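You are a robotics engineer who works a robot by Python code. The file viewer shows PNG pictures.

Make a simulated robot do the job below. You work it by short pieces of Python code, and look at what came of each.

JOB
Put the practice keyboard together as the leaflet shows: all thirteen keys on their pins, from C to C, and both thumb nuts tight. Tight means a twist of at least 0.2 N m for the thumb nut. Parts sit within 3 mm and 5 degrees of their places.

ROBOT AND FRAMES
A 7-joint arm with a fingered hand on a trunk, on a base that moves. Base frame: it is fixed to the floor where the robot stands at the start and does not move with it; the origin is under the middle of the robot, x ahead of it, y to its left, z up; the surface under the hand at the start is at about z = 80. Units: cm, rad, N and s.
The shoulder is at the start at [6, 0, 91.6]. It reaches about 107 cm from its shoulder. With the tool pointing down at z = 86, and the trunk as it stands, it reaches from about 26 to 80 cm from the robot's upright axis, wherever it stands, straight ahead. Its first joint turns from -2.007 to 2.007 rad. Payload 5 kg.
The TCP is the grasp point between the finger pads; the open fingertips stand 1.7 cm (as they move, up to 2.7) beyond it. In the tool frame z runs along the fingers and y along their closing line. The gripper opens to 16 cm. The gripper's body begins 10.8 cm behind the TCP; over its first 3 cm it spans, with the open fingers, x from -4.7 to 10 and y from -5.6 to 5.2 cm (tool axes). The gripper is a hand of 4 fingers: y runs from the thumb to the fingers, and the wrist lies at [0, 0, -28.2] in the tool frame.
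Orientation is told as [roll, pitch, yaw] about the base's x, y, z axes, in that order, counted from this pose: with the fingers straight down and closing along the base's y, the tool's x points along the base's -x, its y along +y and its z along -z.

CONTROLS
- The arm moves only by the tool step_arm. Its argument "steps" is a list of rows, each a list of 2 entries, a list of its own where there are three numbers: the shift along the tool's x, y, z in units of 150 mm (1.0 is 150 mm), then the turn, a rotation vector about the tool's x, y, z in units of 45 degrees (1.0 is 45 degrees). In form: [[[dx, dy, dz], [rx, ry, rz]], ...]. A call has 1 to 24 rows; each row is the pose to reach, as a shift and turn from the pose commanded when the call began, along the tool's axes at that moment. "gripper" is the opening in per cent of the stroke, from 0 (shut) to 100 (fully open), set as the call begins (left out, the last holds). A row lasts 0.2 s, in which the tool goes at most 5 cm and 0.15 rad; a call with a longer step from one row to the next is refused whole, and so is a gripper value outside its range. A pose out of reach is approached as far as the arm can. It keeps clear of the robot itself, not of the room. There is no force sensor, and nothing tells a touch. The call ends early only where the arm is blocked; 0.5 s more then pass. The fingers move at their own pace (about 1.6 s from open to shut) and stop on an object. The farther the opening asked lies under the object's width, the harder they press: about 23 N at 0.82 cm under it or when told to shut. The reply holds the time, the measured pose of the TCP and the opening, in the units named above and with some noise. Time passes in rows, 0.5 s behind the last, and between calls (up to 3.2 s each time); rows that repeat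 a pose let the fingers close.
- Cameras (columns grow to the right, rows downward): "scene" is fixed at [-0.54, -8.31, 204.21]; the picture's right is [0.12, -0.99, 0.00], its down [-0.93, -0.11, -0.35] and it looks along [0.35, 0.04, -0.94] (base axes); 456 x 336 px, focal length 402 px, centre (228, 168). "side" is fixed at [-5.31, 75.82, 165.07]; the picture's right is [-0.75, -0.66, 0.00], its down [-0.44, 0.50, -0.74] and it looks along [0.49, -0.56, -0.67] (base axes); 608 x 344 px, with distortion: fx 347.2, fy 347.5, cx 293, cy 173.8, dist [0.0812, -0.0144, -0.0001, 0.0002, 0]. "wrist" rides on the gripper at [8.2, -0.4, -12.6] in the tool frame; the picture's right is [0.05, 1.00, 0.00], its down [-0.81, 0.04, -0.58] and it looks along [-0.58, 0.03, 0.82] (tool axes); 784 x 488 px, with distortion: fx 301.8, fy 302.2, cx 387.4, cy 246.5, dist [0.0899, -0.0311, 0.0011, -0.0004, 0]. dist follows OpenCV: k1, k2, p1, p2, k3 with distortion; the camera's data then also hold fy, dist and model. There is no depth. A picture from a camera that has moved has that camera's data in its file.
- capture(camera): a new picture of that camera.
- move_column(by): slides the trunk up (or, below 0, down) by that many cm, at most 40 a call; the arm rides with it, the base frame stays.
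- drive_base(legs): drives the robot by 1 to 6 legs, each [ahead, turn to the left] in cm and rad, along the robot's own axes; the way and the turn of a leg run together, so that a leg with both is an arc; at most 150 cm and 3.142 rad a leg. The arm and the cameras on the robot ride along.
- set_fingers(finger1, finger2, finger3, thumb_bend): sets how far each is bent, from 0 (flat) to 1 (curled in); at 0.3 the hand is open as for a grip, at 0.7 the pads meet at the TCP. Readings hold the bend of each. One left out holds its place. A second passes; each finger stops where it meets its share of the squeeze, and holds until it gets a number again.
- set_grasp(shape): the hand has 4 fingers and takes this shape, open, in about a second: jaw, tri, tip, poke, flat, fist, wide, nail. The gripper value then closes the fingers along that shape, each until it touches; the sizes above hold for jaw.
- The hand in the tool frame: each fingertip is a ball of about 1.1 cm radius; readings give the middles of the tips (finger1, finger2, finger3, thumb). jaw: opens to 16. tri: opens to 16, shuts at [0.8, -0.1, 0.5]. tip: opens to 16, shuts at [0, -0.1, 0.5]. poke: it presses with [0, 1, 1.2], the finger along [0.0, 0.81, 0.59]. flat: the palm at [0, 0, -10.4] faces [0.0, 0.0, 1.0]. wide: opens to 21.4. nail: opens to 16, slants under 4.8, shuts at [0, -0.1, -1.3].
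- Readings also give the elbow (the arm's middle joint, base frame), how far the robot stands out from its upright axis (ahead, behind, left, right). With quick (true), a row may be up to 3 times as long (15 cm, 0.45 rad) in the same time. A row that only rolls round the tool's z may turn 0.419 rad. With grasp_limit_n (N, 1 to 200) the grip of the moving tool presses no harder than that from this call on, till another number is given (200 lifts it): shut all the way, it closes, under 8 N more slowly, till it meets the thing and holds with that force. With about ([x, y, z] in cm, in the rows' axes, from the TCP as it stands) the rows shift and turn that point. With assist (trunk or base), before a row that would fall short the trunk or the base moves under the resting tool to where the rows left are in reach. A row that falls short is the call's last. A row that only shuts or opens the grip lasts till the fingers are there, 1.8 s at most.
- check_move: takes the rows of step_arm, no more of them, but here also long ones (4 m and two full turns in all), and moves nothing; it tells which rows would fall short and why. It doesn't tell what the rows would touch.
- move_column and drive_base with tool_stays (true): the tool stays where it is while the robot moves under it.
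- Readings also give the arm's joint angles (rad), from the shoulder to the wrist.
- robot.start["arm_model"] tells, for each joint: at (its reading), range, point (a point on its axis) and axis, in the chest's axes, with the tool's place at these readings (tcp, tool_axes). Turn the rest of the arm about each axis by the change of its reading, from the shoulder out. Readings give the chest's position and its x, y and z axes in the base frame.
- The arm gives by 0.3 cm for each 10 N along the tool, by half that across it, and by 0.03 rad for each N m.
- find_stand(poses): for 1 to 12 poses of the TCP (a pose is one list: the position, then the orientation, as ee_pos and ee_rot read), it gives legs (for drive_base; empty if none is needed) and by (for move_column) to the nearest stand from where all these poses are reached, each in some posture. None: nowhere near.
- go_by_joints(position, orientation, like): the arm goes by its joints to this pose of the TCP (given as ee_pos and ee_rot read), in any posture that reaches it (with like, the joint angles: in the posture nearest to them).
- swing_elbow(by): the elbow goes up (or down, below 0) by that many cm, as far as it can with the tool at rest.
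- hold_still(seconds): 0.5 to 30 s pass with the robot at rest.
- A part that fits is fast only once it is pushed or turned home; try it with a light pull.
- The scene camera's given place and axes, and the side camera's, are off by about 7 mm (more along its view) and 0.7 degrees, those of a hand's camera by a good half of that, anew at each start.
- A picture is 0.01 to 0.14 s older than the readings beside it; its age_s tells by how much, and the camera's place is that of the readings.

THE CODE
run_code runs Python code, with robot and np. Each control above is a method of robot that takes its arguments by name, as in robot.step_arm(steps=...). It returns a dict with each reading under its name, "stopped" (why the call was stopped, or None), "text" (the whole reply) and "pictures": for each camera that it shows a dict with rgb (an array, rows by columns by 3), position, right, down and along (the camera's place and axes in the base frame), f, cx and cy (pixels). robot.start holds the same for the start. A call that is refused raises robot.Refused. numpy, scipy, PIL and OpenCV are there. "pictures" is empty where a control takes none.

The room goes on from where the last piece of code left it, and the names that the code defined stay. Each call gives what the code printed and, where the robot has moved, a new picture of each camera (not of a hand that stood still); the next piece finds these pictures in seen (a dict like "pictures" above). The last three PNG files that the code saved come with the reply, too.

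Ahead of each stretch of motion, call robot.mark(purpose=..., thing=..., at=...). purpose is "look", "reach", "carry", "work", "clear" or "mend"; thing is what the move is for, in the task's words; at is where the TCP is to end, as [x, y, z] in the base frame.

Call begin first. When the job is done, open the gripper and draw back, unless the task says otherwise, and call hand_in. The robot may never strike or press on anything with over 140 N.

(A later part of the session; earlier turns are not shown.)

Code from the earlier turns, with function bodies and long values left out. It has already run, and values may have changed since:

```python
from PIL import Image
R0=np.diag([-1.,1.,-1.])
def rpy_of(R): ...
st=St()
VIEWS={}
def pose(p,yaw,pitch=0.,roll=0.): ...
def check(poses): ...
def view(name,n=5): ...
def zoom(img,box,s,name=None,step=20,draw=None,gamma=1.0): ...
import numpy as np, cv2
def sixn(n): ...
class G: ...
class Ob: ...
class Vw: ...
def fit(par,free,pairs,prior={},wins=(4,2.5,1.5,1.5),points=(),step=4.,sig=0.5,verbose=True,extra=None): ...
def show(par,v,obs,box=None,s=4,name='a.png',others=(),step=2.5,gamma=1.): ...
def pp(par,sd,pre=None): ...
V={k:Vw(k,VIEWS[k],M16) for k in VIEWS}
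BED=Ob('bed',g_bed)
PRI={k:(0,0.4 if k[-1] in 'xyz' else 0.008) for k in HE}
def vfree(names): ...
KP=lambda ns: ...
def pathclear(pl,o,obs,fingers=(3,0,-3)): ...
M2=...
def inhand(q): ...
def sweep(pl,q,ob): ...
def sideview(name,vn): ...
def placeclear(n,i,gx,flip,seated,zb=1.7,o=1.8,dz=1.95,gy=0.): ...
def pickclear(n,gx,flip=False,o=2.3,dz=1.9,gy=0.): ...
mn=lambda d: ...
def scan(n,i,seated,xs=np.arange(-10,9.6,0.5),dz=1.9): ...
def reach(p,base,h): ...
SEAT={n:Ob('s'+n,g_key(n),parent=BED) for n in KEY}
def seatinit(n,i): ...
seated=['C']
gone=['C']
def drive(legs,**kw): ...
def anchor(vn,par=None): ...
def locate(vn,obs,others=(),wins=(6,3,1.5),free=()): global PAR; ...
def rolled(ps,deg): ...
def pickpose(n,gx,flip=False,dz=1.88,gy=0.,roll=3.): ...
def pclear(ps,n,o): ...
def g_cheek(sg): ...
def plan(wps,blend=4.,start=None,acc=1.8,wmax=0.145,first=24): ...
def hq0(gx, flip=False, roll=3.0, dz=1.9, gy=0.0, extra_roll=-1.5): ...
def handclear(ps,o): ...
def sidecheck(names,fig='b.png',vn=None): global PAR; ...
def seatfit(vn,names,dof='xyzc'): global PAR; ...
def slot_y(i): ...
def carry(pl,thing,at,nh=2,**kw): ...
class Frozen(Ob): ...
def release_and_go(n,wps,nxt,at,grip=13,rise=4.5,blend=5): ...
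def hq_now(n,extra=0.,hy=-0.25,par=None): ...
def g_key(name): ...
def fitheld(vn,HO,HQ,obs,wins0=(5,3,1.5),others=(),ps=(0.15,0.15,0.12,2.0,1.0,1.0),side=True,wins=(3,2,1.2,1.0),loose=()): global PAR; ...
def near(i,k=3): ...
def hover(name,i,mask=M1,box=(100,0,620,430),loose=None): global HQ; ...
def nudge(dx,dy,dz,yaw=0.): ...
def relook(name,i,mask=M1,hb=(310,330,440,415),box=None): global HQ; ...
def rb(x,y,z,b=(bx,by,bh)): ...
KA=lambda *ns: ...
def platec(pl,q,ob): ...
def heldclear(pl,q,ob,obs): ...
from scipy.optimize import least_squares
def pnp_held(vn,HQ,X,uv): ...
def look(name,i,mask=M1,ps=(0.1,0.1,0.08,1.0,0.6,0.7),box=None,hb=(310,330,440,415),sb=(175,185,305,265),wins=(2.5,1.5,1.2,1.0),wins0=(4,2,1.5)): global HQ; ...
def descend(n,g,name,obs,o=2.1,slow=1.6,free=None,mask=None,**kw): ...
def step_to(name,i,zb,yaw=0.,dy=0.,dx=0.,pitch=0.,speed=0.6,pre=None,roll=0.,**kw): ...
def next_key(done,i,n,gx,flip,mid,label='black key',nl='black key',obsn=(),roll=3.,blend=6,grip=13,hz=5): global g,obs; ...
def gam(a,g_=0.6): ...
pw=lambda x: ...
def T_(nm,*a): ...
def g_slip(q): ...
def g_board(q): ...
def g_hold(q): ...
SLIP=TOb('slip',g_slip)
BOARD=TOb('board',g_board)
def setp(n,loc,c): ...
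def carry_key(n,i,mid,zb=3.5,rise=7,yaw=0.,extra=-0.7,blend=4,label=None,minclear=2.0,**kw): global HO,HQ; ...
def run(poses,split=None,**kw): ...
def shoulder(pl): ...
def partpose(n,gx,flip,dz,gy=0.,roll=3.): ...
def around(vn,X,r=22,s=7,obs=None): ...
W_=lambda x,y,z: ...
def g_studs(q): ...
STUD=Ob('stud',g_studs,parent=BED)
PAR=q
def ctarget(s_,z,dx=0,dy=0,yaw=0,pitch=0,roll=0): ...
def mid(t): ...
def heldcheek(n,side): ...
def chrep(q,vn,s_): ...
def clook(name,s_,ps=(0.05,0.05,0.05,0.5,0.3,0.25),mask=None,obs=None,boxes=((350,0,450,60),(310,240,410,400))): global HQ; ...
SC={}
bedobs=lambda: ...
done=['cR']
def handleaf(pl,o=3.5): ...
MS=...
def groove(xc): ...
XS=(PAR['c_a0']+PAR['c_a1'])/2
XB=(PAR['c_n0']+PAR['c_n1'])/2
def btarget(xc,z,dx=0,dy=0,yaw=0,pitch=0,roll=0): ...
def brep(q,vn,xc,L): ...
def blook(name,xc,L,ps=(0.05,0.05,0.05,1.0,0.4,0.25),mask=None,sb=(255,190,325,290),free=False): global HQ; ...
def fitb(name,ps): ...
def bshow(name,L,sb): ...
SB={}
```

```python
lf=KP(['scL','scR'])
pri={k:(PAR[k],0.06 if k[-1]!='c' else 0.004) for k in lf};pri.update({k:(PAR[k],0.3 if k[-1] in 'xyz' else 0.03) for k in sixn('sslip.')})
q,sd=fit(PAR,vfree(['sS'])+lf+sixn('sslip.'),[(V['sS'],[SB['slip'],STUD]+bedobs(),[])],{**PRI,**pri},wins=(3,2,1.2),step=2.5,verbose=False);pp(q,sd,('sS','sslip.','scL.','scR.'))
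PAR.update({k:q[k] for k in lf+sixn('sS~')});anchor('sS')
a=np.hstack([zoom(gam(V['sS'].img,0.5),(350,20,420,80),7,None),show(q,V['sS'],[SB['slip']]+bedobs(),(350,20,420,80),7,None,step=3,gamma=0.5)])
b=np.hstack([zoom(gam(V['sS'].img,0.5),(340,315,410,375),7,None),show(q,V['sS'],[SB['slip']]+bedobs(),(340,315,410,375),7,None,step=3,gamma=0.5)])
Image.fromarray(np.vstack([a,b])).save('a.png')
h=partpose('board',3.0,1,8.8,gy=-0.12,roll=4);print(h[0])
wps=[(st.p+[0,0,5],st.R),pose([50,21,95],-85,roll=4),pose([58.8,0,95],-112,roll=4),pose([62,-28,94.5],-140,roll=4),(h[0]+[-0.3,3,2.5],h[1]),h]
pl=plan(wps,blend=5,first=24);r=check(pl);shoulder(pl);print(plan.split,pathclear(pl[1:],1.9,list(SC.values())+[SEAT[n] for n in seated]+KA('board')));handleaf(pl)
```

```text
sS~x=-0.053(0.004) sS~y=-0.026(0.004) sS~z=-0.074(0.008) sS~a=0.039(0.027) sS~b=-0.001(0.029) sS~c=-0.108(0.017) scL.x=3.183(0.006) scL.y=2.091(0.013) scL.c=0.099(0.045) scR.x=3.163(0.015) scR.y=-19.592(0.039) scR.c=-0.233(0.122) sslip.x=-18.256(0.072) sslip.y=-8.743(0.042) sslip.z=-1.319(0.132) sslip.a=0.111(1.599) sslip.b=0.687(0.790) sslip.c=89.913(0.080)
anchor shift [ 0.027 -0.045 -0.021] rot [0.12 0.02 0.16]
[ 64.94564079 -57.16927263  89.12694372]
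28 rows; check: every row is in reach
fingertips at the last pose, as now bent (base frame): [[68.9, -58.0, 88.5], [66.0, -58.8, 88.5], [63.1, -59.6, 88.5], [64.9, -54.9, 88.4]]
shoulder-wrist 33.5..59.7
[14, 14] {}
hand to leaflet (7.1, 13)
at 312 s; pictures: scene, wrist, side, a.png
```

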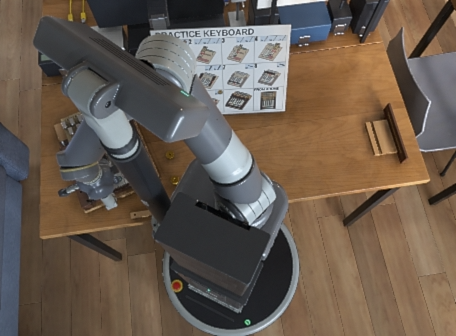

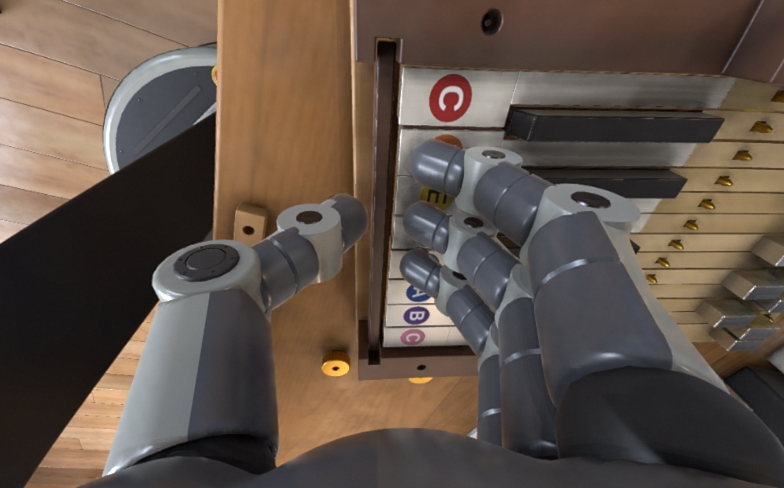

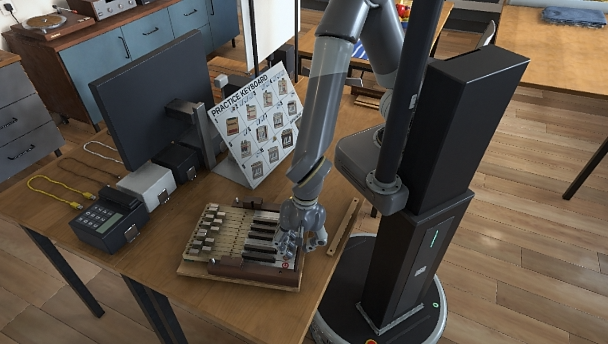

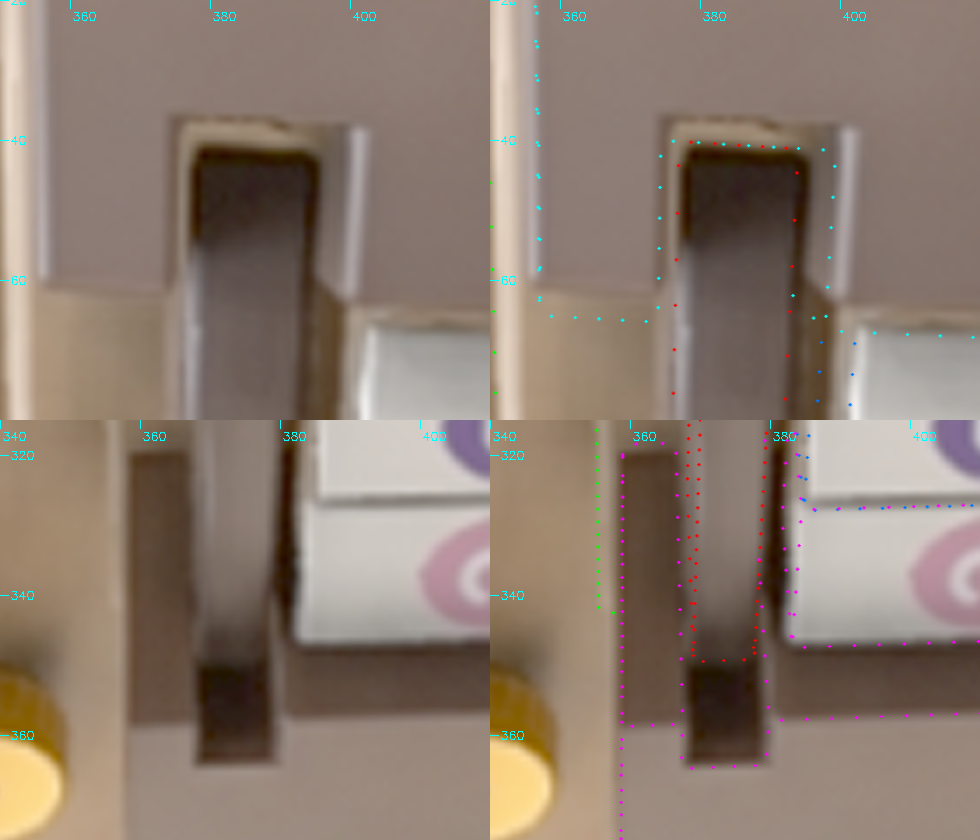

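```python
q=dict(PAR);q.update({'scL.x':3.24,'scL.y':2.14,'scL.c':np.radians(-0.3),'scR.x':3.24})
pri={k:(q[k],0.06 if k[-1]!='c' else 0.004) for k in lf}
q,sd=fit(q,vfree(['sS'])+lf,[(V['sS'],[SB['slip'],STUD]+bedobs(),[])],{**PRI,**pri},wins=(2,1.5,1.2),step=2.5,verbose=False);pp(q,sd,('sS','scL.','scR.'))
PAR.update({k:q[k] for k in lf+sixn('sS~')});anchor('sS')
bedobs=lambda:[BED]+[SEAT[n] for n in seated]+[SC[n] for n in SC]+[SB[n] for n in SB if n in done]
done.append('slip')
wps[0]=(st.p+[0,0,5],st.R);pl=plan(wps,blend=5,first=24);r=check(pl)
if 'every row' in r['text']:
    robot.mark(purpose='reach',thing='name board',at=list(map(float,h[0]-[0,0,4.3])))
    run(pl,split=list(plan.split))
    view('pB',4);V['pB']=Vw('pB',VIEWS['pB'],M2)
    locate('pB',KA('board','hold'),wins=(6,3,1.5),free=['board','hold'])
    show(PAR,V['pB'],KA('board','hold'),(200,0,550,400),2.4,'a.png',step=5)
```

```text
sS~x=-0.047(0.004) sS~y=-0.022(0.004) sS~z=-0.082(0.007) sS~a=0.012(0.026) sS~b=-0.023(0.028) sS~c=-0.110(0.016) scL.x=3.226(0.006) scL.y=2.120(0.012) scL.c=-0.151(0.049) scR.x=3.106(0.012) scR.y=-19.579(0.038) scR.c=-0.186(0.120)
anchor shift [ 0.006  0.004 -0.008] rot [-0.03 -0.02 -0.  ]
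28 rows; check: every row is in reach
fingertips at the last pose, as now bent (base frame): [[68.9, -58.1, 88.5], [66.0, -58.8, 88.5], [63.1, -59.6, 88.5], [64.9, -54.9, 88.4]]
t 314.9 pos [59.53, -5.15, 94.92] rpy [ 3.9000e+00  6.0000e-02 -1.1677e+02] open 1.9 stop None | err [0.14 0.03 0.01] [0.1  0.07 0.41] q [-0.281, -0.028, 0.227, 2.457, -0.25, 0.763, 0.478]
t 318.1 pos [65.18, -57.12, 88.99] rpy [   3.95    0.29 -165.07] open 1.9 stop None | err [ 0.23  0.05 -0.14] [ 0.12 -0.26 -0.04] q [0.379, 0.668, -0.216, 1.62, -0.094, 0.937, 0.07]
  pB/board n=203 med 0.22 in0.5 0.84;  pB/hold n=47 med 0.06 in0.5 1.00;
moved {'board.x': 0.06, 'board.y': -0.02, 'board.c': -0.0, 'hold.x': 0.03, 'hold.y': -0.03, 'hold.c': -0.14}
pB~x=-0.041(0.073) pB~y=0.021(0.073) pB~z=-0.004(0.055) pB~a=-0.146(0.090) pB~b=-0.040(0.108) pB~c=0.004(0.110)
anchor shift [ 0.241  0.168 -0.155] rot [-0.02 -0.36  0.02]
at 318 s; pictures: scene, wrist, side, a.png
```

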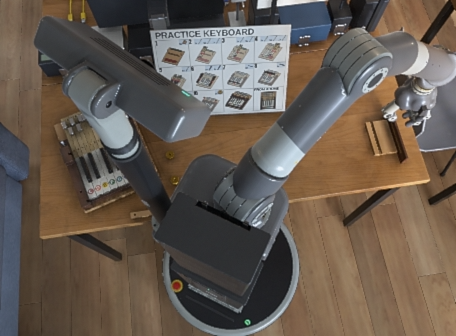

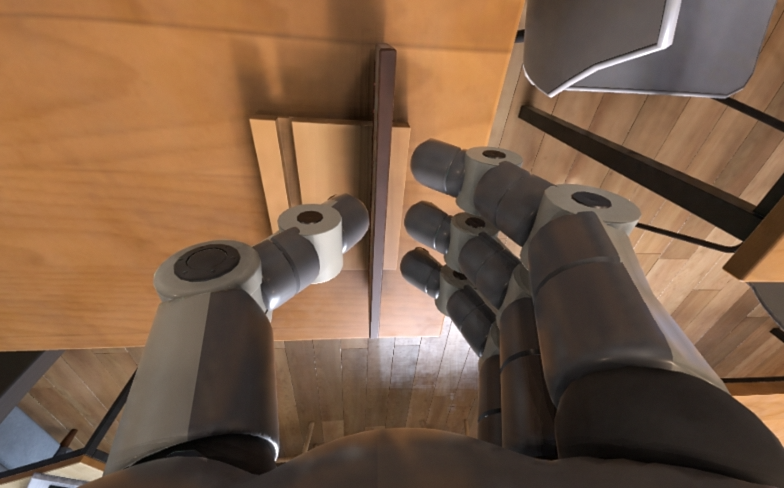

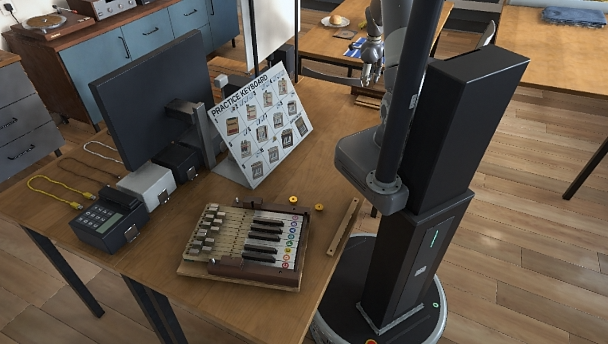

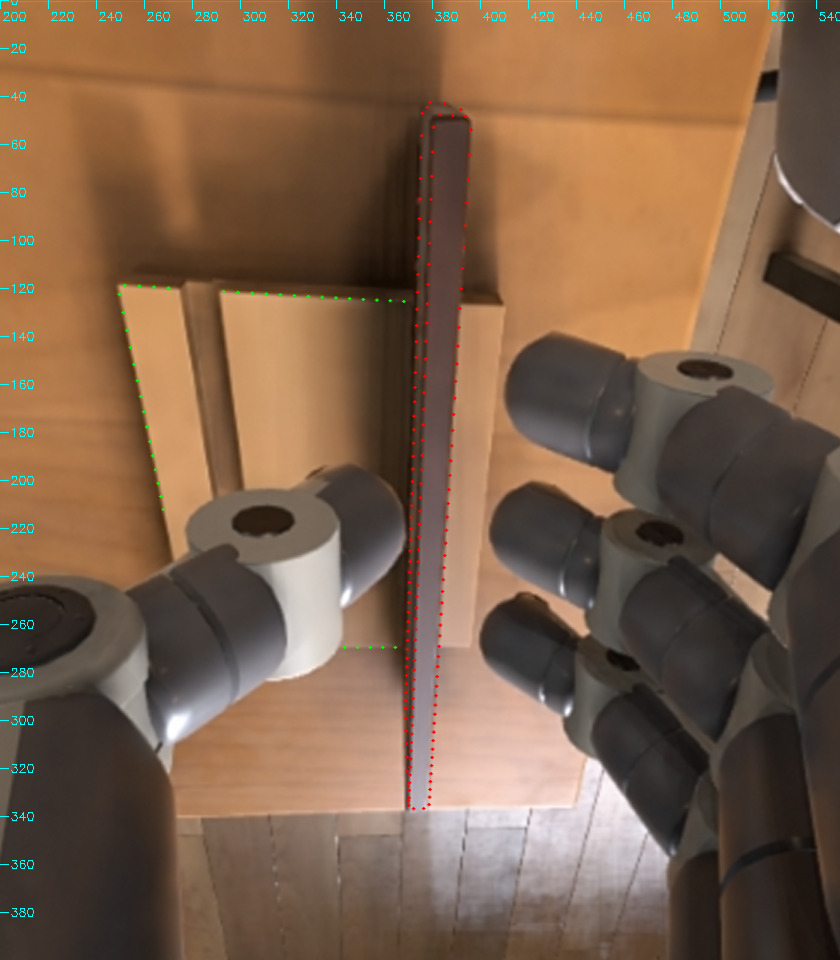

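```python
g=partpose('board',3.0,1,4.3,gy=-0.15,roll=4.0)
descend('board',g,'gB',KA('board','hold'),o=1.9,mask=M2,slow=1.1)
show(PAR,V['gB'],KA('board','hold'),(200,0,550,420),2.4,'a.png',step=5)
```

```text
clear {}
5 rows; check: every row is in reach
fingertips at the last pose, as now bent (base frame): [[68.4, -58.3, 84.1], [65.5, -59.1, 84.1], [62.6, -59.9, 84.1], [64.4, -55.1, 84.0]]
t 319.4 pos [65.03, -57.22, 84.56] rpy [   3.84   -0.17 -164.95] open 1.9 stop None | err [ 0.02 -0.    0.03] [0.11 0.21 0.07] q [0.387, 0.74, -0.208, 1.625, -0.061, 0.853, 0.089]
  gB/board n=223 med 0.24 in0.5 0.78;  gB/hold n=62 med 0.08 in0.5 0.89;
moved {'board.x': 0.0, 'board.y': 0.0, 'board.c': -0.03}
gB~x=0.018(0.015) gB~y=-0.012(0.015) gB~z=0.141(0.033) gB~a=-0.214(0.088) gB~b=0.013(0.101) gB~c=0.016(0.085)
anchor shift [0.031 0.015 0.158] rot [-0.09  0.2   0.04]
TCP in part frame [ 3.03 -0.14  4.36] rpy [   4.04   -0.22 -164.98]
at 319 s; pictures: scene, wrist, side, a.png
```

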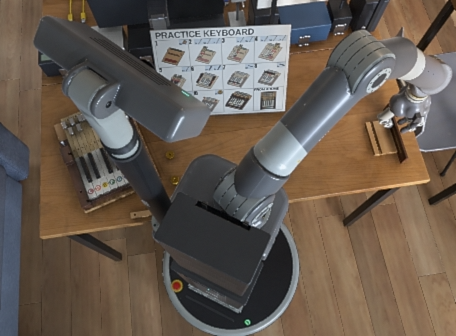

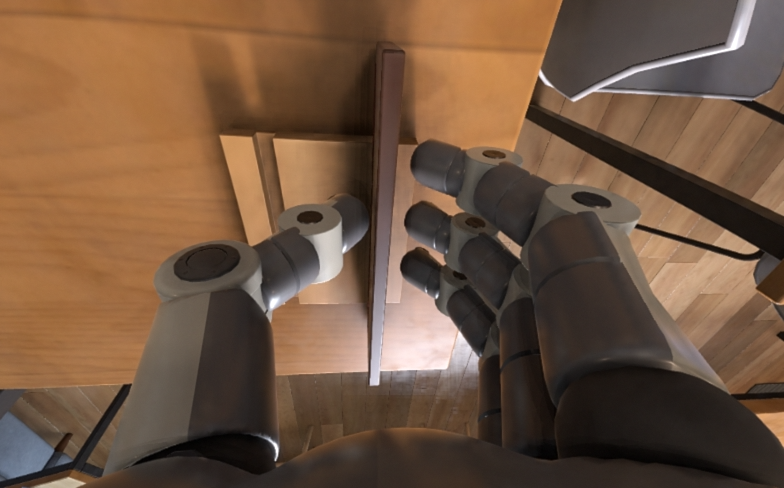

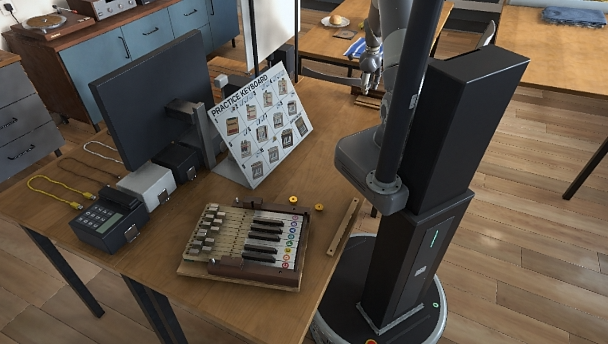

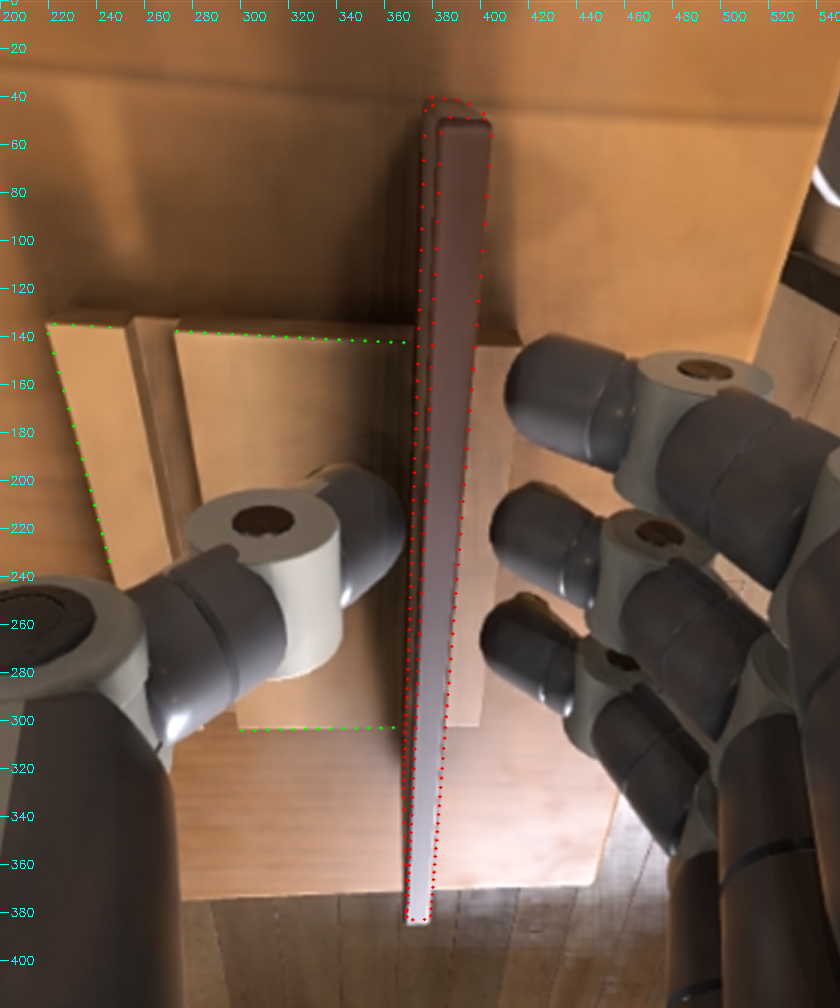

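```python
HO=Ob('H',BOARD.gf,held=True);HQ=hq_now('board',hy=-0.25)
robot.mark(purpose='carry',thing='name board',at=list(map(float,btarget(XB,2.25)[0])))
lift=plan([(st.p+[0,0,1.5],st.R,0.9),(st.p+[0,0.5,5.0],st.R,2.2)],blend=0.6)
run([(st.p,st.R)]*3+lift,gripper=0)
gone.add('board') if isinstance(gone,set) else gone.append('board')
view('lB',4);V['lB']=Vw('lB',VIEWS['lB'],MS)
HQ=fitheld('lB',HO,HQ,KA('hold'),side=False,ps=(0.2,0.2,0.15,3,2,1),wins=(6,3,1.5,1.2));anchor('lB')
show(HQ,V['lB'],[HO]+KA('hold'),(230,0,500,410),2.4,'a.png',step=5)
tg=btarget(XB,5.6);print(tg[0],np.degrees(rpy_of(tg[1])))
wps=[(st.p+[0,2,3],st.R),pose([61.5,-27,96],-140,roll=4),pose([58.8,0,97],-112,roll=4),pose([51.5,23,97],-82,roll=4),(tg[0]+[0.6,-1.5,3.5],tg[1]),(*tg,1.5)]
pl=plan(wps,blend=5,first=24);r=check(pl);shoulder(pl);sweep(pl,HQ,HO);platec(pl,HQ,HO);handleaf(pl,0.6);heldclear(pl,HQ,HO,KA('hold')+list(SC.values())+[SEAT[n] for n in seated]);print(plan.split)
```

```text
expected in hand [ 3.02 -0.25 -4.27] [  4.   -0.2 179.9]
t 321.8 pos [65.11, -56.75, 89.67] rpy [ 3.8400e+00 -6.0000e-02 -1.6495e+02] open 0.51 stop None | err [ 0.06 -0.05 -0.01] [ 0.23 -0.1   0.03] q [0.368, 0.653, -0.227, 1.628, -0.105, 0.951, 0.073]
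H.x=3.041(0.024) H.y=-0.572(0.005) H.z=-4.314(0.045) H.a=7.664(0.082) H.b=0.092(0.238) H.c=178.898(0.025) lB~x=-0.056(0.019) lB~y=-0.014(0.024) lB~z=0.013(0.049) lB~a=-0.007(0.111) lB~b=0.000(0.108) lB~c=-0.004(0.075)
H:0.12 hold:0.05
anchor shift [-0.017 -0.042 -0.001] rot [ 0.15 -0.08 -0.03]
[44.60014521 39.99608329 92.92255929] [ 7.66410946e+00 -5.58686840e-02 -5.77949861e+01]
28 rows; check: every row is in reach
fingertips at the last pose, as now bent (base frame): [[44.0, 43.2, 92.5], [45.5, 40.6, 92.5], [47.1, 38.1, 92.4], [43.3, 39.3, 92.3]]
shoulder-wrist 34.1..59.1
held part/hand to leaflet 6.1, to shoulder axis 26.4
to trunk plate 7.1
hand to leaflet (8.5, 13)
held part to others {'scR': (1.0, 27), 'scL': (1.01, 27)}
[14, 14]
at 322 s; pictures: scene, wrist, side, a.png
```

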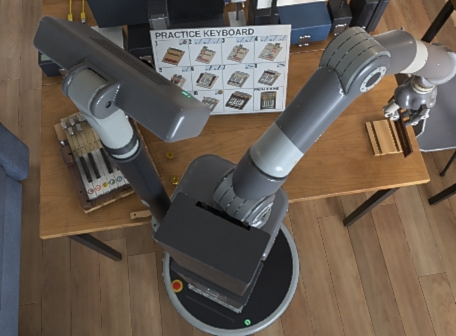

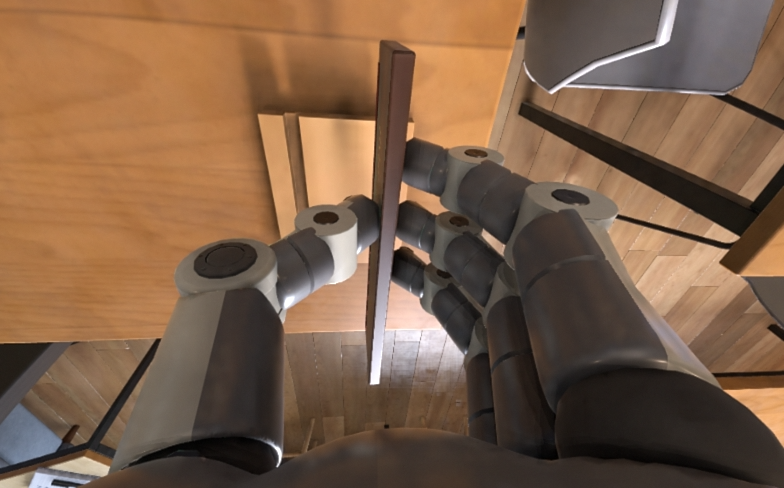

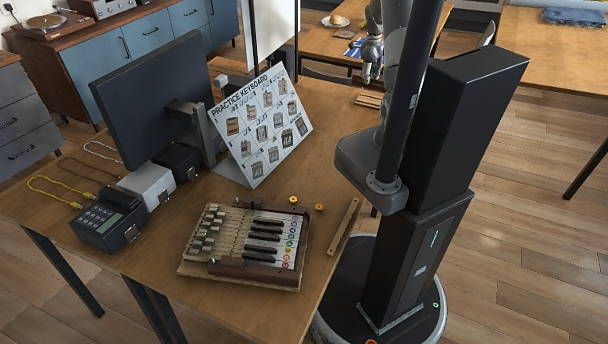

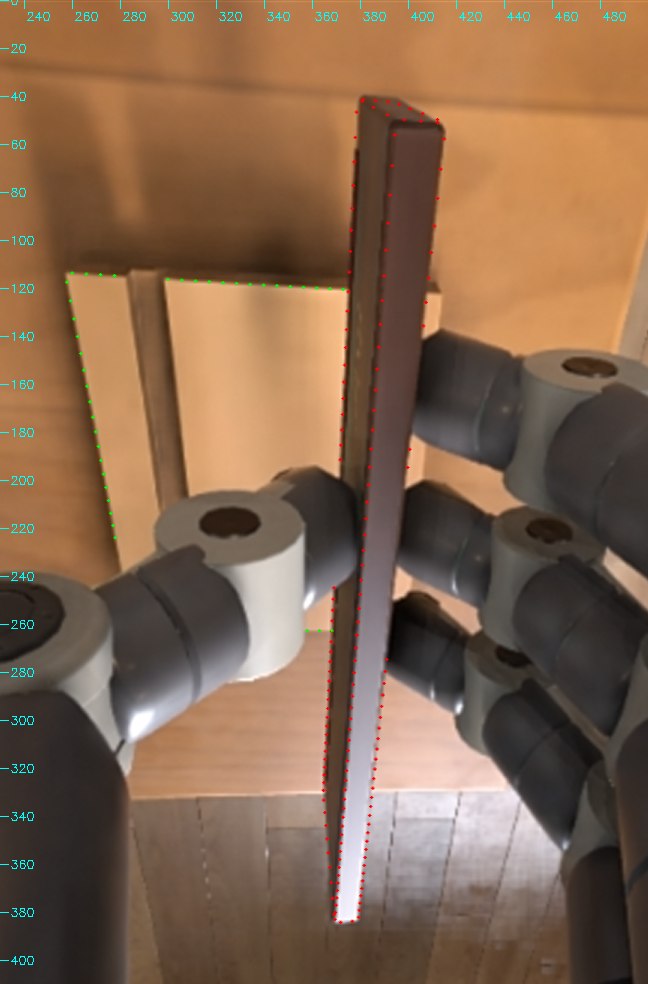

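```python
MB=[[(105,488),(165,305),(161,275),(190,246),(262,236),(283,226),(287,206),(330,196),(350,190),(374,194),(383,212),(382,236),(360,258),(358,278),(305,300),(287,318),(287,440),(287,488)],
[(465,488),(466,360),(420,300),(392,282),(390,250),(396,240),(395,222),(397,200),(420,194),(401,178),(402,140),(420,133),(455,142),(490,142),(508,155),(510,168),(540,180),(590,183),(625,205),(620,245),(730,385),(784,415),(784,488)],M2[2]]
run(pl,split=list(plan.split))
blook('hB',XB,PAR['n_L'],ps=(0.1,0.1,0.1,1.5,0.8,0.4),mask=MB,sb=(200,180,280,280),free=True)
```

```text
t 325.1 pos [59.03, -3.73, 96.84] rpy [ 4.0100e+00  6.0000e-02 -1.1602e+02] open 0.43 stop None | err [-0.13  0.06 -0.02] [ 0.05 -0.03 -0.11] q [-0.311, -0.082, 0.237, 2.447, -0.253, 0.834, 0.468]
t 328.3 pos [44.6, 39.9, 93.08] rpy [  7.73  -0.17 -57.87] open 0.43 stop None | err [-0.   -0.1   0.16] [-0.06 -0.12 -0.07] q [-1.082, 0.478, 0.644, 1.943, -0.787, 0.908, 0.902]
H.x=3.058(0.028) H.y=-0.587(0.007) H.z=-4.359(0.049) H.a=7.035(0.111) H.b=0.750(0.272) H.c=177.929(0.030) hB~x=-0.034(0.006) hB~y=0.022(0.006) hB~z=-0.105(0.004) hB~a=0.004(0.029) hB~b=0.094(0.027) hB~c=-0.063(0.013)
H:0.19 stud:0.39 bed:0.40 sC:0.54 sE:0.21 sD:0.29 sF:0.48 sG:0.54 sA:0.81 sB:0.36 sC2:0.16 sk2:0.67 sk3:1.08 sk1:0.59 sk4:0.39 sk5:0.54 scR:0.17 scL:0.41 sslip:0.30 H:0.34
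scL.x=3.226(0.008) scL.y=2.103(0.010) scL.c=-0.126(0.041) scR.x=3.186(0.022) scR.y=-19.578(0.029) scR.c=-0.046(0.110) scL.z=-1.163(0.015) scR.z=-1.227(0.024)
right end: dx -0.425 gap 0.084 z 5.65 | left end: dx 0.050 gap 0.094 z 5.47 rpy [-0.66  0.5  88.56]
anchor shift [-0.116 -0.077  0.005] rot [ 0.04 -0.02 -0.07]
at 328 s; pictures: scene, wrist, side, a.png, b.png
```

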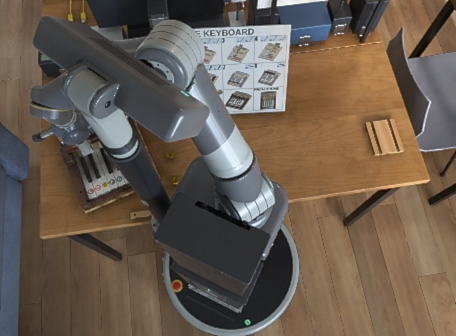

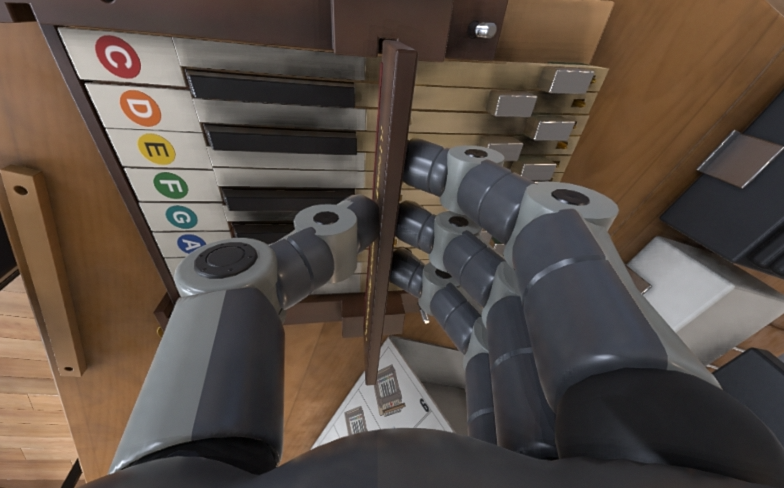

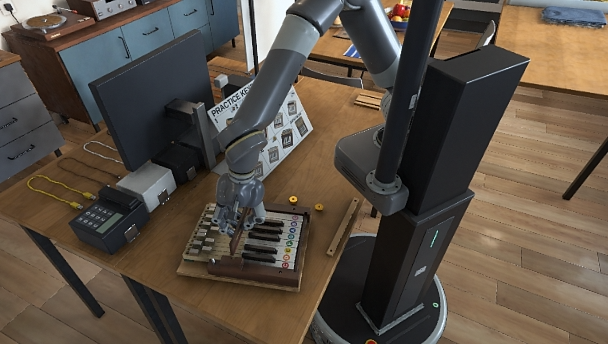

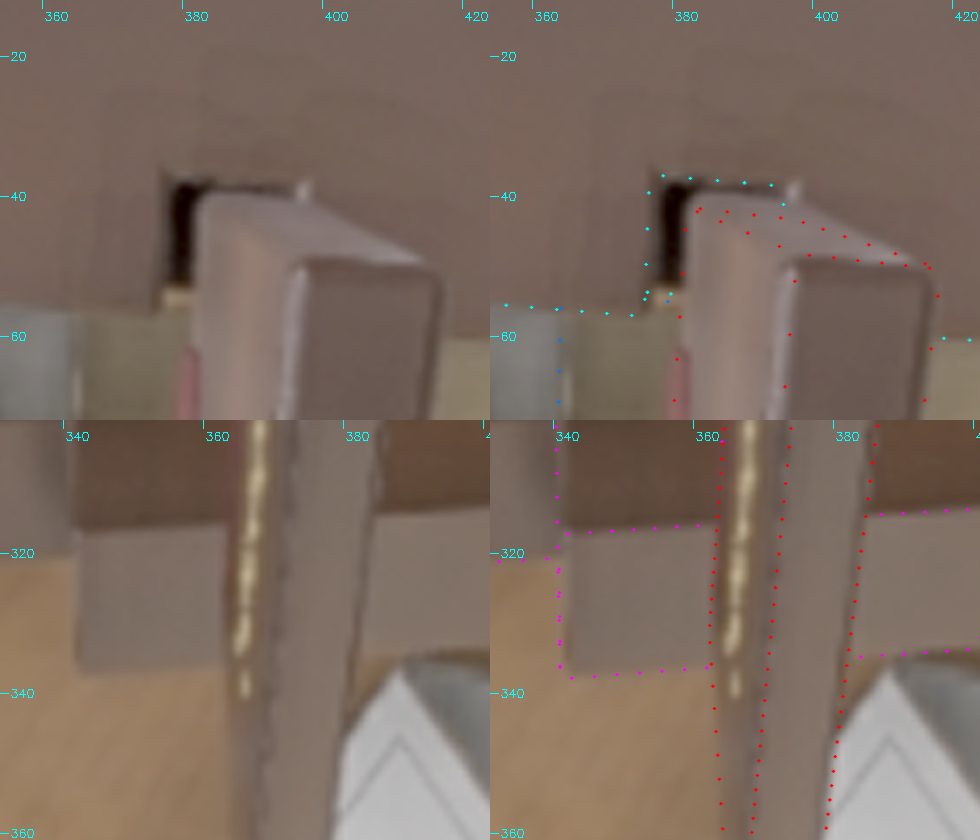

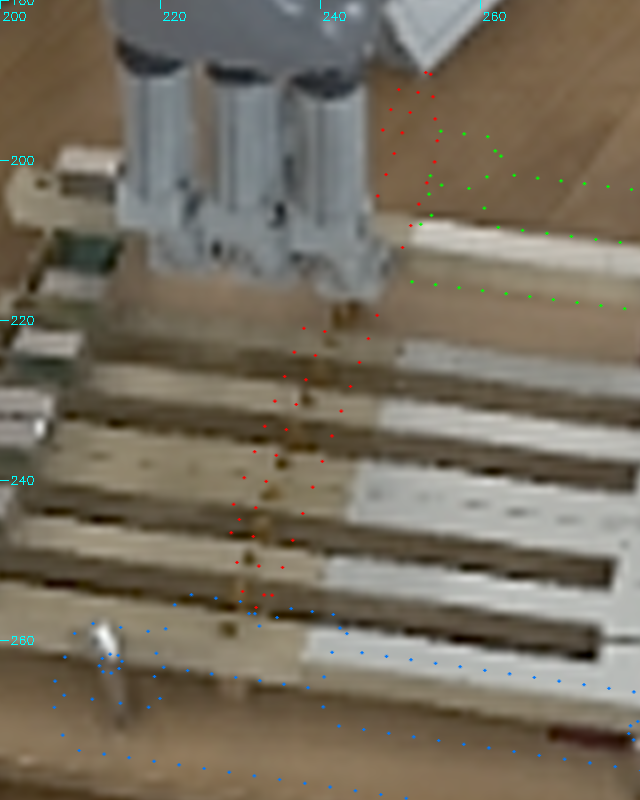

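```python
del V['hBs']
PAR.update({'n_ft':0.1,'n_fh':0.5,'n_fl':9.25,'n_fz':0.0})
def g_board2(q):
    g=G();L=q['n_L']/2;t=q['n_t']/2;g.box(-L,L,-t,t,0,q['n_h'],w=0)
    H=q['n_h'];fl=q['n_fl']
    for y in(-t,t): g.seg((-L,y,H),(L,y,H),0.6)
    for x in(-L,L):
        g.seg((x,-t,H),(x,t,H),1.5);g.seg((x,-t,0),(x,t,0),2.5)
        for y in(-t,t): g.seg((x,y,0),(x,y,H),2.0)
        g.seg((x,t,0),(np.sign(x)*(fl+0.15),t,0),2.0)
    g.seg((-fl,t+q['n_ft'],q['n_fz']),(fl,t+q['n_ft'],q['n_fz']),0.6)
    return g
HO=Ob('H',g_board2,held=True)
for k in sixn('hB~'): PAR[k]=0.
HQ.update({k:PAR[k] for k in('n_ft','n_fh','n_fl','n_fz')})
HQ['H.a']=np.radians(6.2);HQ['H.y']=-0.5;HQ['H.x']=3.1;HQ['H.b']=np.radians(0.3)
HQ=fitb('hB',(0.1,0.1,0.1,1.5,0.8,0.4));brep(HQ,'hB',XB,PAR['n_L']);anchor('hB');bshow('hB',PAR['n_L'],(200,180,280,280))
```

```text
H.x=3.099(0.020) H.y=-0.484(0.007) H.z=-4.321(0.047) H.a=6.536(0.121) H.b=0.172(0.274) H.c=178.441(0.035) hB~x=-0.029(0.006) hB~y=0.016(0.005) hB~z=-0.110(0.004) hB~a=0.013(0.027) hB~b=0.105(0.026) hB~c=-0.067(0.012)
H:0.58 stud:0.42 bed:0.40 sC:0.51 sE:0.20 sD:0.27 sF:0.46 sG:0.54 sA:0.80 sB:0.35 sC2:0.18 sk2:0.68 sk3:1.08 sk1:0.56 sk4:0.35 sk5:0.56 scR:0.16 scL:0.34 sslip:0.31 H:0.47
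scL.x=3.228(0.008) scL.y=2.102(0.010) scL.c=-0.122(0.041) scR.x=3.229(0.018) scR.y=-19.561(0.028) scR.c=-0.055(0.106) scL.z=-1.149(0.015) scR.z=-1.216(0.023)
right end: dx -0.265 gap 0.023 z 5.60 | left end: dx 0.042 gap 0.132 z 5.61 rpy [-1.160e+00 -3.000e-02  8.914e+01]
anchor shift [ 0.003 -0.002 -0.   ] rot [0.02 0.01 0.  ]
at 328 s; pictures: a.png, b.png
```

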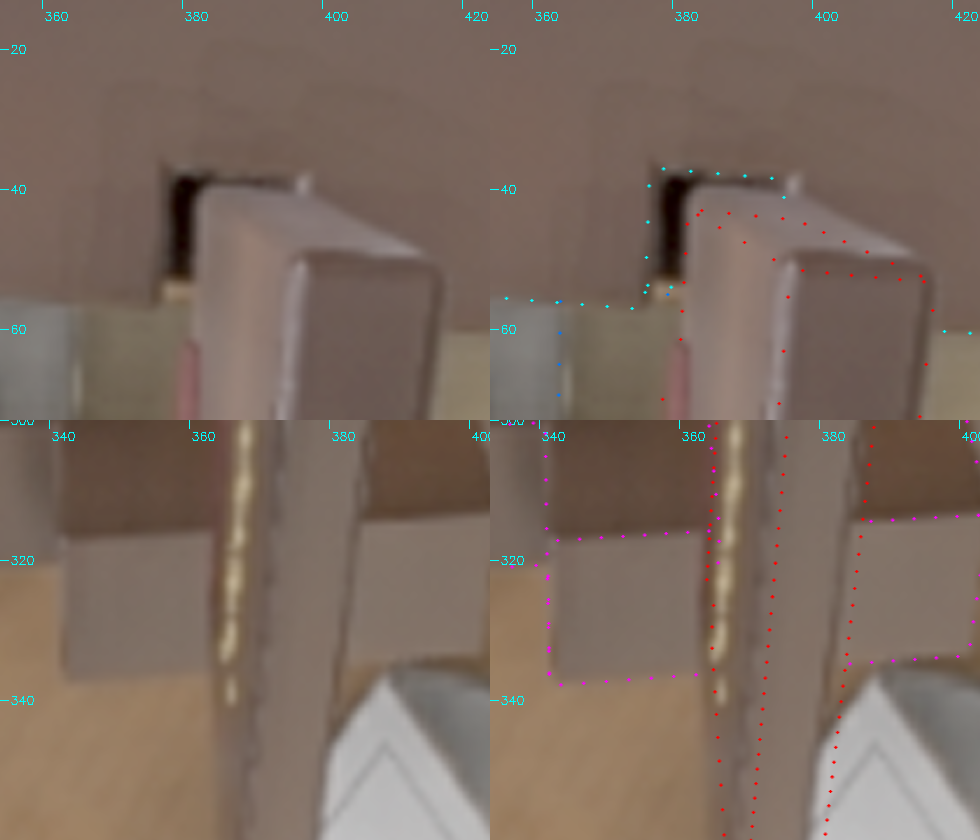

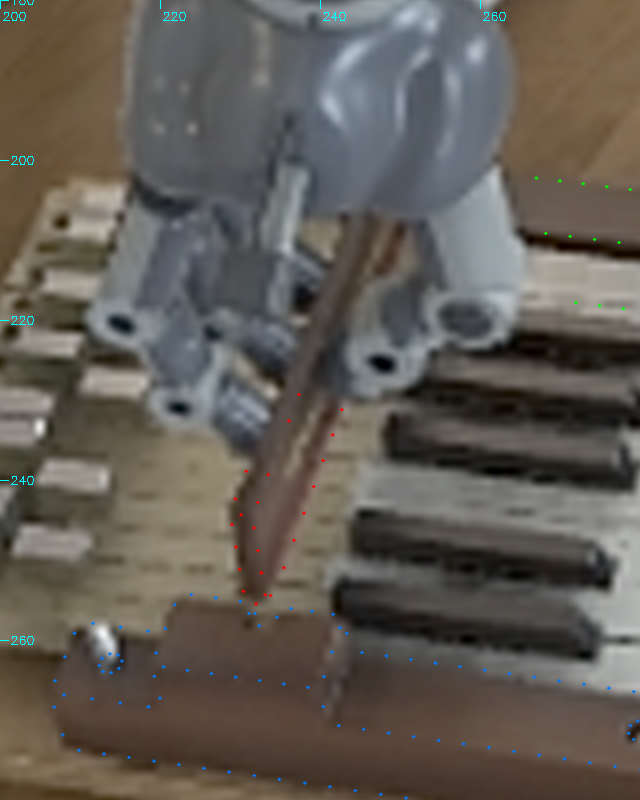

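```python
im=gam(V['hB'].img,0.6)
a=zoom(im,(370,30,425,66),16,None);b=zoom(im,(350,355,405,391),16,None)
Image.fromarray(np.vstack([a,b])).save('a.png')
zoom(im,(345,235,415,345),9,'b.png')
```

```text
at 328 s; pictures: a.png, b.png
```

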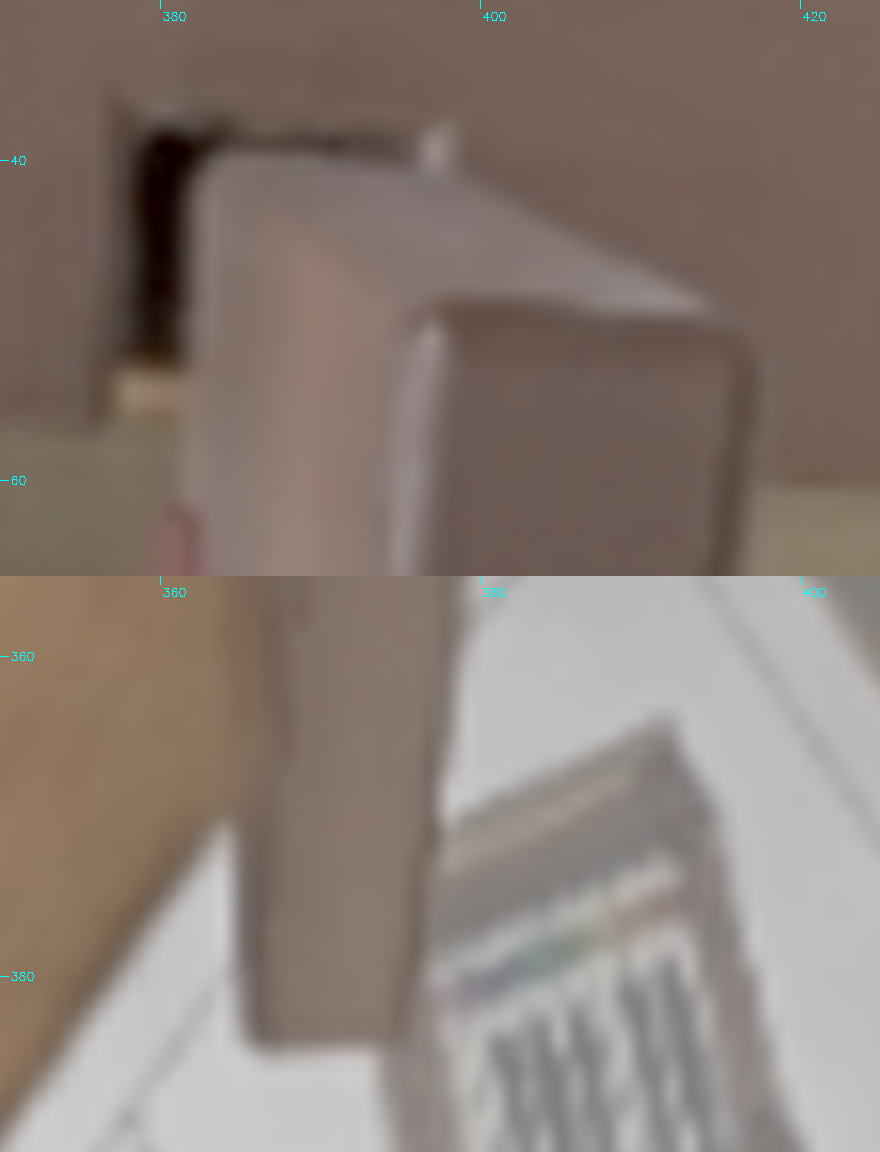

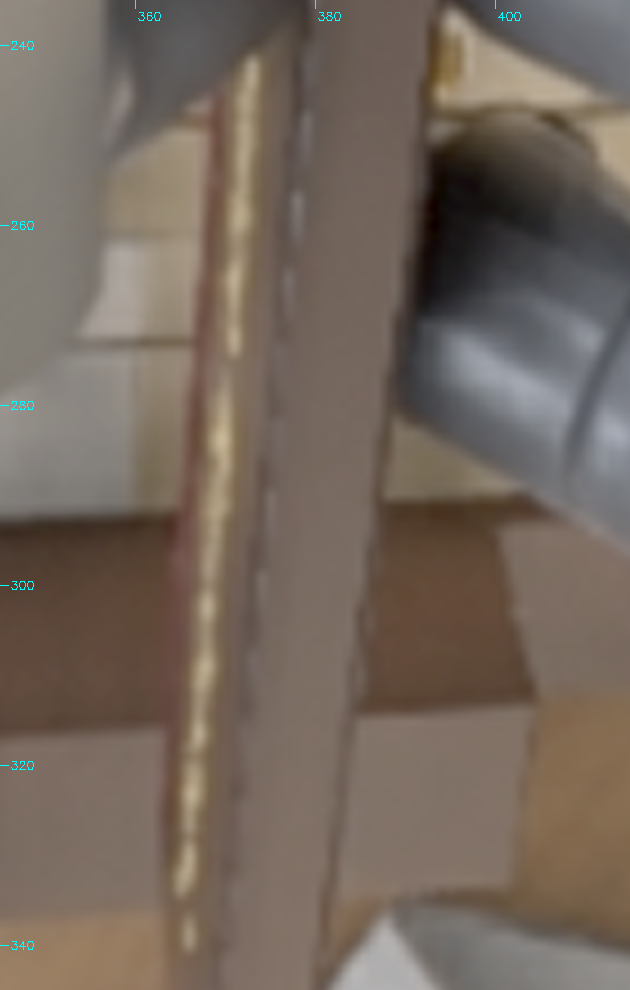

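```python
L=PAR['n_L']/2;t=PAR['n_t']/2;H_=PAR['n_h']
XBc=[(L,t,0),(L,-t,0),(L,t,H_),(L,-t,H_),(-L,t,H_),(-L,-t,H_)]
uv=np.array([(381.9,39.2),(398.3,40.4),(395.8,48.3),(417.8,49.9),(365.2,384.7),(375.6,384.5)])-0.5
HQ=pnp_held('hB',HQ,XBc,uv);brep(HQ,'hB',XB,PAR['n_L']);bshow('hB',PAR['n_L'],(200,180,280,280))
```

```text
[ 2.93 -0.59 -4.17] [  6.19  -0.43 177.99] [ 0.3 -0.3 -0.3  0.2  0.3 -0.3 -0.3  0.3  0.3  0.2 -0.2 -0.2]
right end: dx -0.461 gap 0.192 z 5.62 | left end: dx -0.023 gap -0.034 z 5.87 rpy [-1.5  -0.68 88.78]
at 328 s; pictures: a.png, b.png
```

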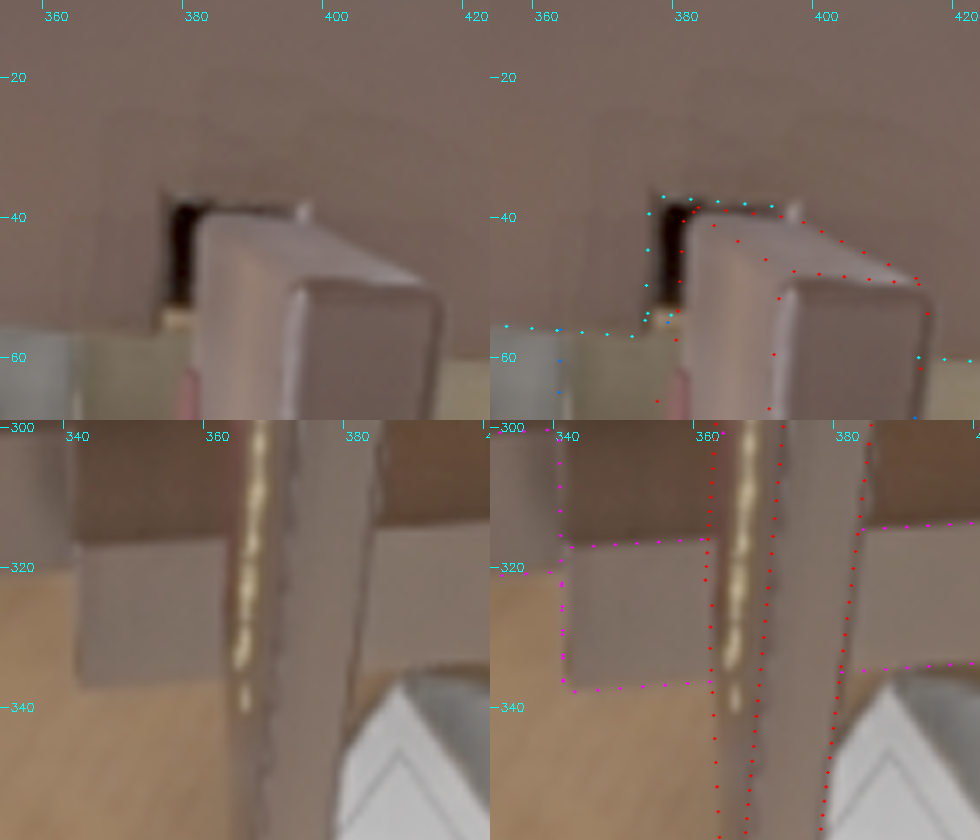

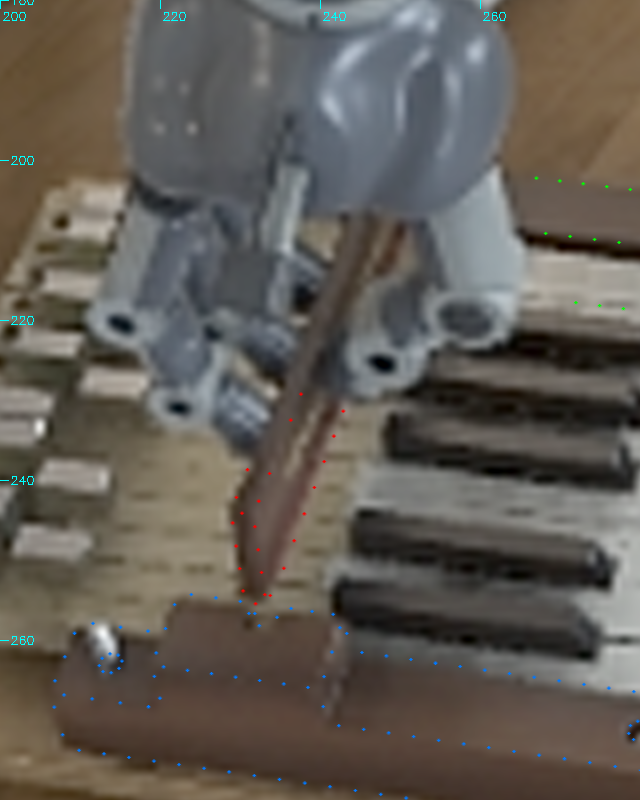

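```python
def pnp2(vn,HQ,X,uv,pri):
    v=V[vn];c=v.cam(PAR);ph,Rh=v.hand(PAR);Rl=Rh@R0
    def f(x):
        q=dict(HQ);q.update(dict(zip(sixn('H.'),x)));t,R=inhand(q)
        W=ph+(np.array(X)@R.T+t)@Rl.T
        return np.r_[(c.proj(W)-np.array(uv)).ravel()/0.4,[(q[k]-m)/s for k,(m,s) in pri.items()]]
    s=least_squares(f,[HQ[k] for k in sixn('H.')]);q=dict(PAR);q.update(dict(zip(sixn('H.'),s.x)))
    print(np.round(s.x[:3],2),np.round(np.degrees(s.x[3:]),2),np.round(s.fun*0.4,1));return q
HQ=pnp2('hB',HQ,XBc,uv,{'H.z':(-4.29,0.06),'H.b':(0.0,0.005)});brep(HQ,'hB',XB,PAR['n_L'])
run(plan([(*btarget(XB,5.0),0.4)]))
view('hB2x',5);V['hB2x']=Vw('hB2x',VIEWS['hB2x'],MB)
q,sd=fit(HQ,vfree(['hB2x']),[(V['hB2x'],[STUD]+bedobs(),[HO])],PRI,wins=(4,2,1.5,1.2),verbose=False);PAR.update({k:q[k] for k in sixn('hB2x~')});HQ.update({k:q[k] for k in sixn('hB2x~')})
brep(HQ,'hB2x',XB,PAR['n_L']);anchor('hB2x')
def ends(vn):
    im=gam(V[vn].img,0.6)
    a=np.hstack([zoom(im,(370,30,425,66),10,None),show(HQ,V[vn],[HO]+bedobs(),(370,30,425,66),10,None,step=2,gamma=0.6)])
    b=np.hstack([zoom(im,(350,305,405,391),10,None),show(HQ,V[vn],[HO]+bedobs(),(350,305,405,391),10,None,step=2,gamma=0.6)])
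    Image.fromarray(np.vstack([a,b])).save('a.png')
ends('hB2x')
```

```text
[ 2.94 -0.59 -4.2 ] [  6.22  -0.28 177.97] [ 0.3 -0.1 -0.3  0.5  0.3 -0.4 -0.4  0.2  0.3  0.1 -0.2 -0.3  0.6 -0.4]
right end: dx -0.464 gap 0.180 z 5.61 | left end: dx -0.014 gap -0.023 z 5.80 rpy [-1.47 -0.54 88.74]
t 329.3 pos [44.75, 40.11, 92.06] rpy [  6.13  -0.34 -56.61] open 0.43 stop None | err [-0.01  0.1  -0.13] [ 0.08  0.15 -0.03] q [-1.073, 0.513, 0.648, 1.915, -0.784, 0.932, 0.85]
right end: dx 0.015 gap 0.169 z 4.98 | left end: dx 0.038 gap -0.017 z 4.95 rpy [ 0.15  0.09 89.95]
anchor shift [-0.017  0.107 -0.038] rot [-0.16  0.08 -0.06]
at 329 s; pictures: scene, wrist, side, a.png
```

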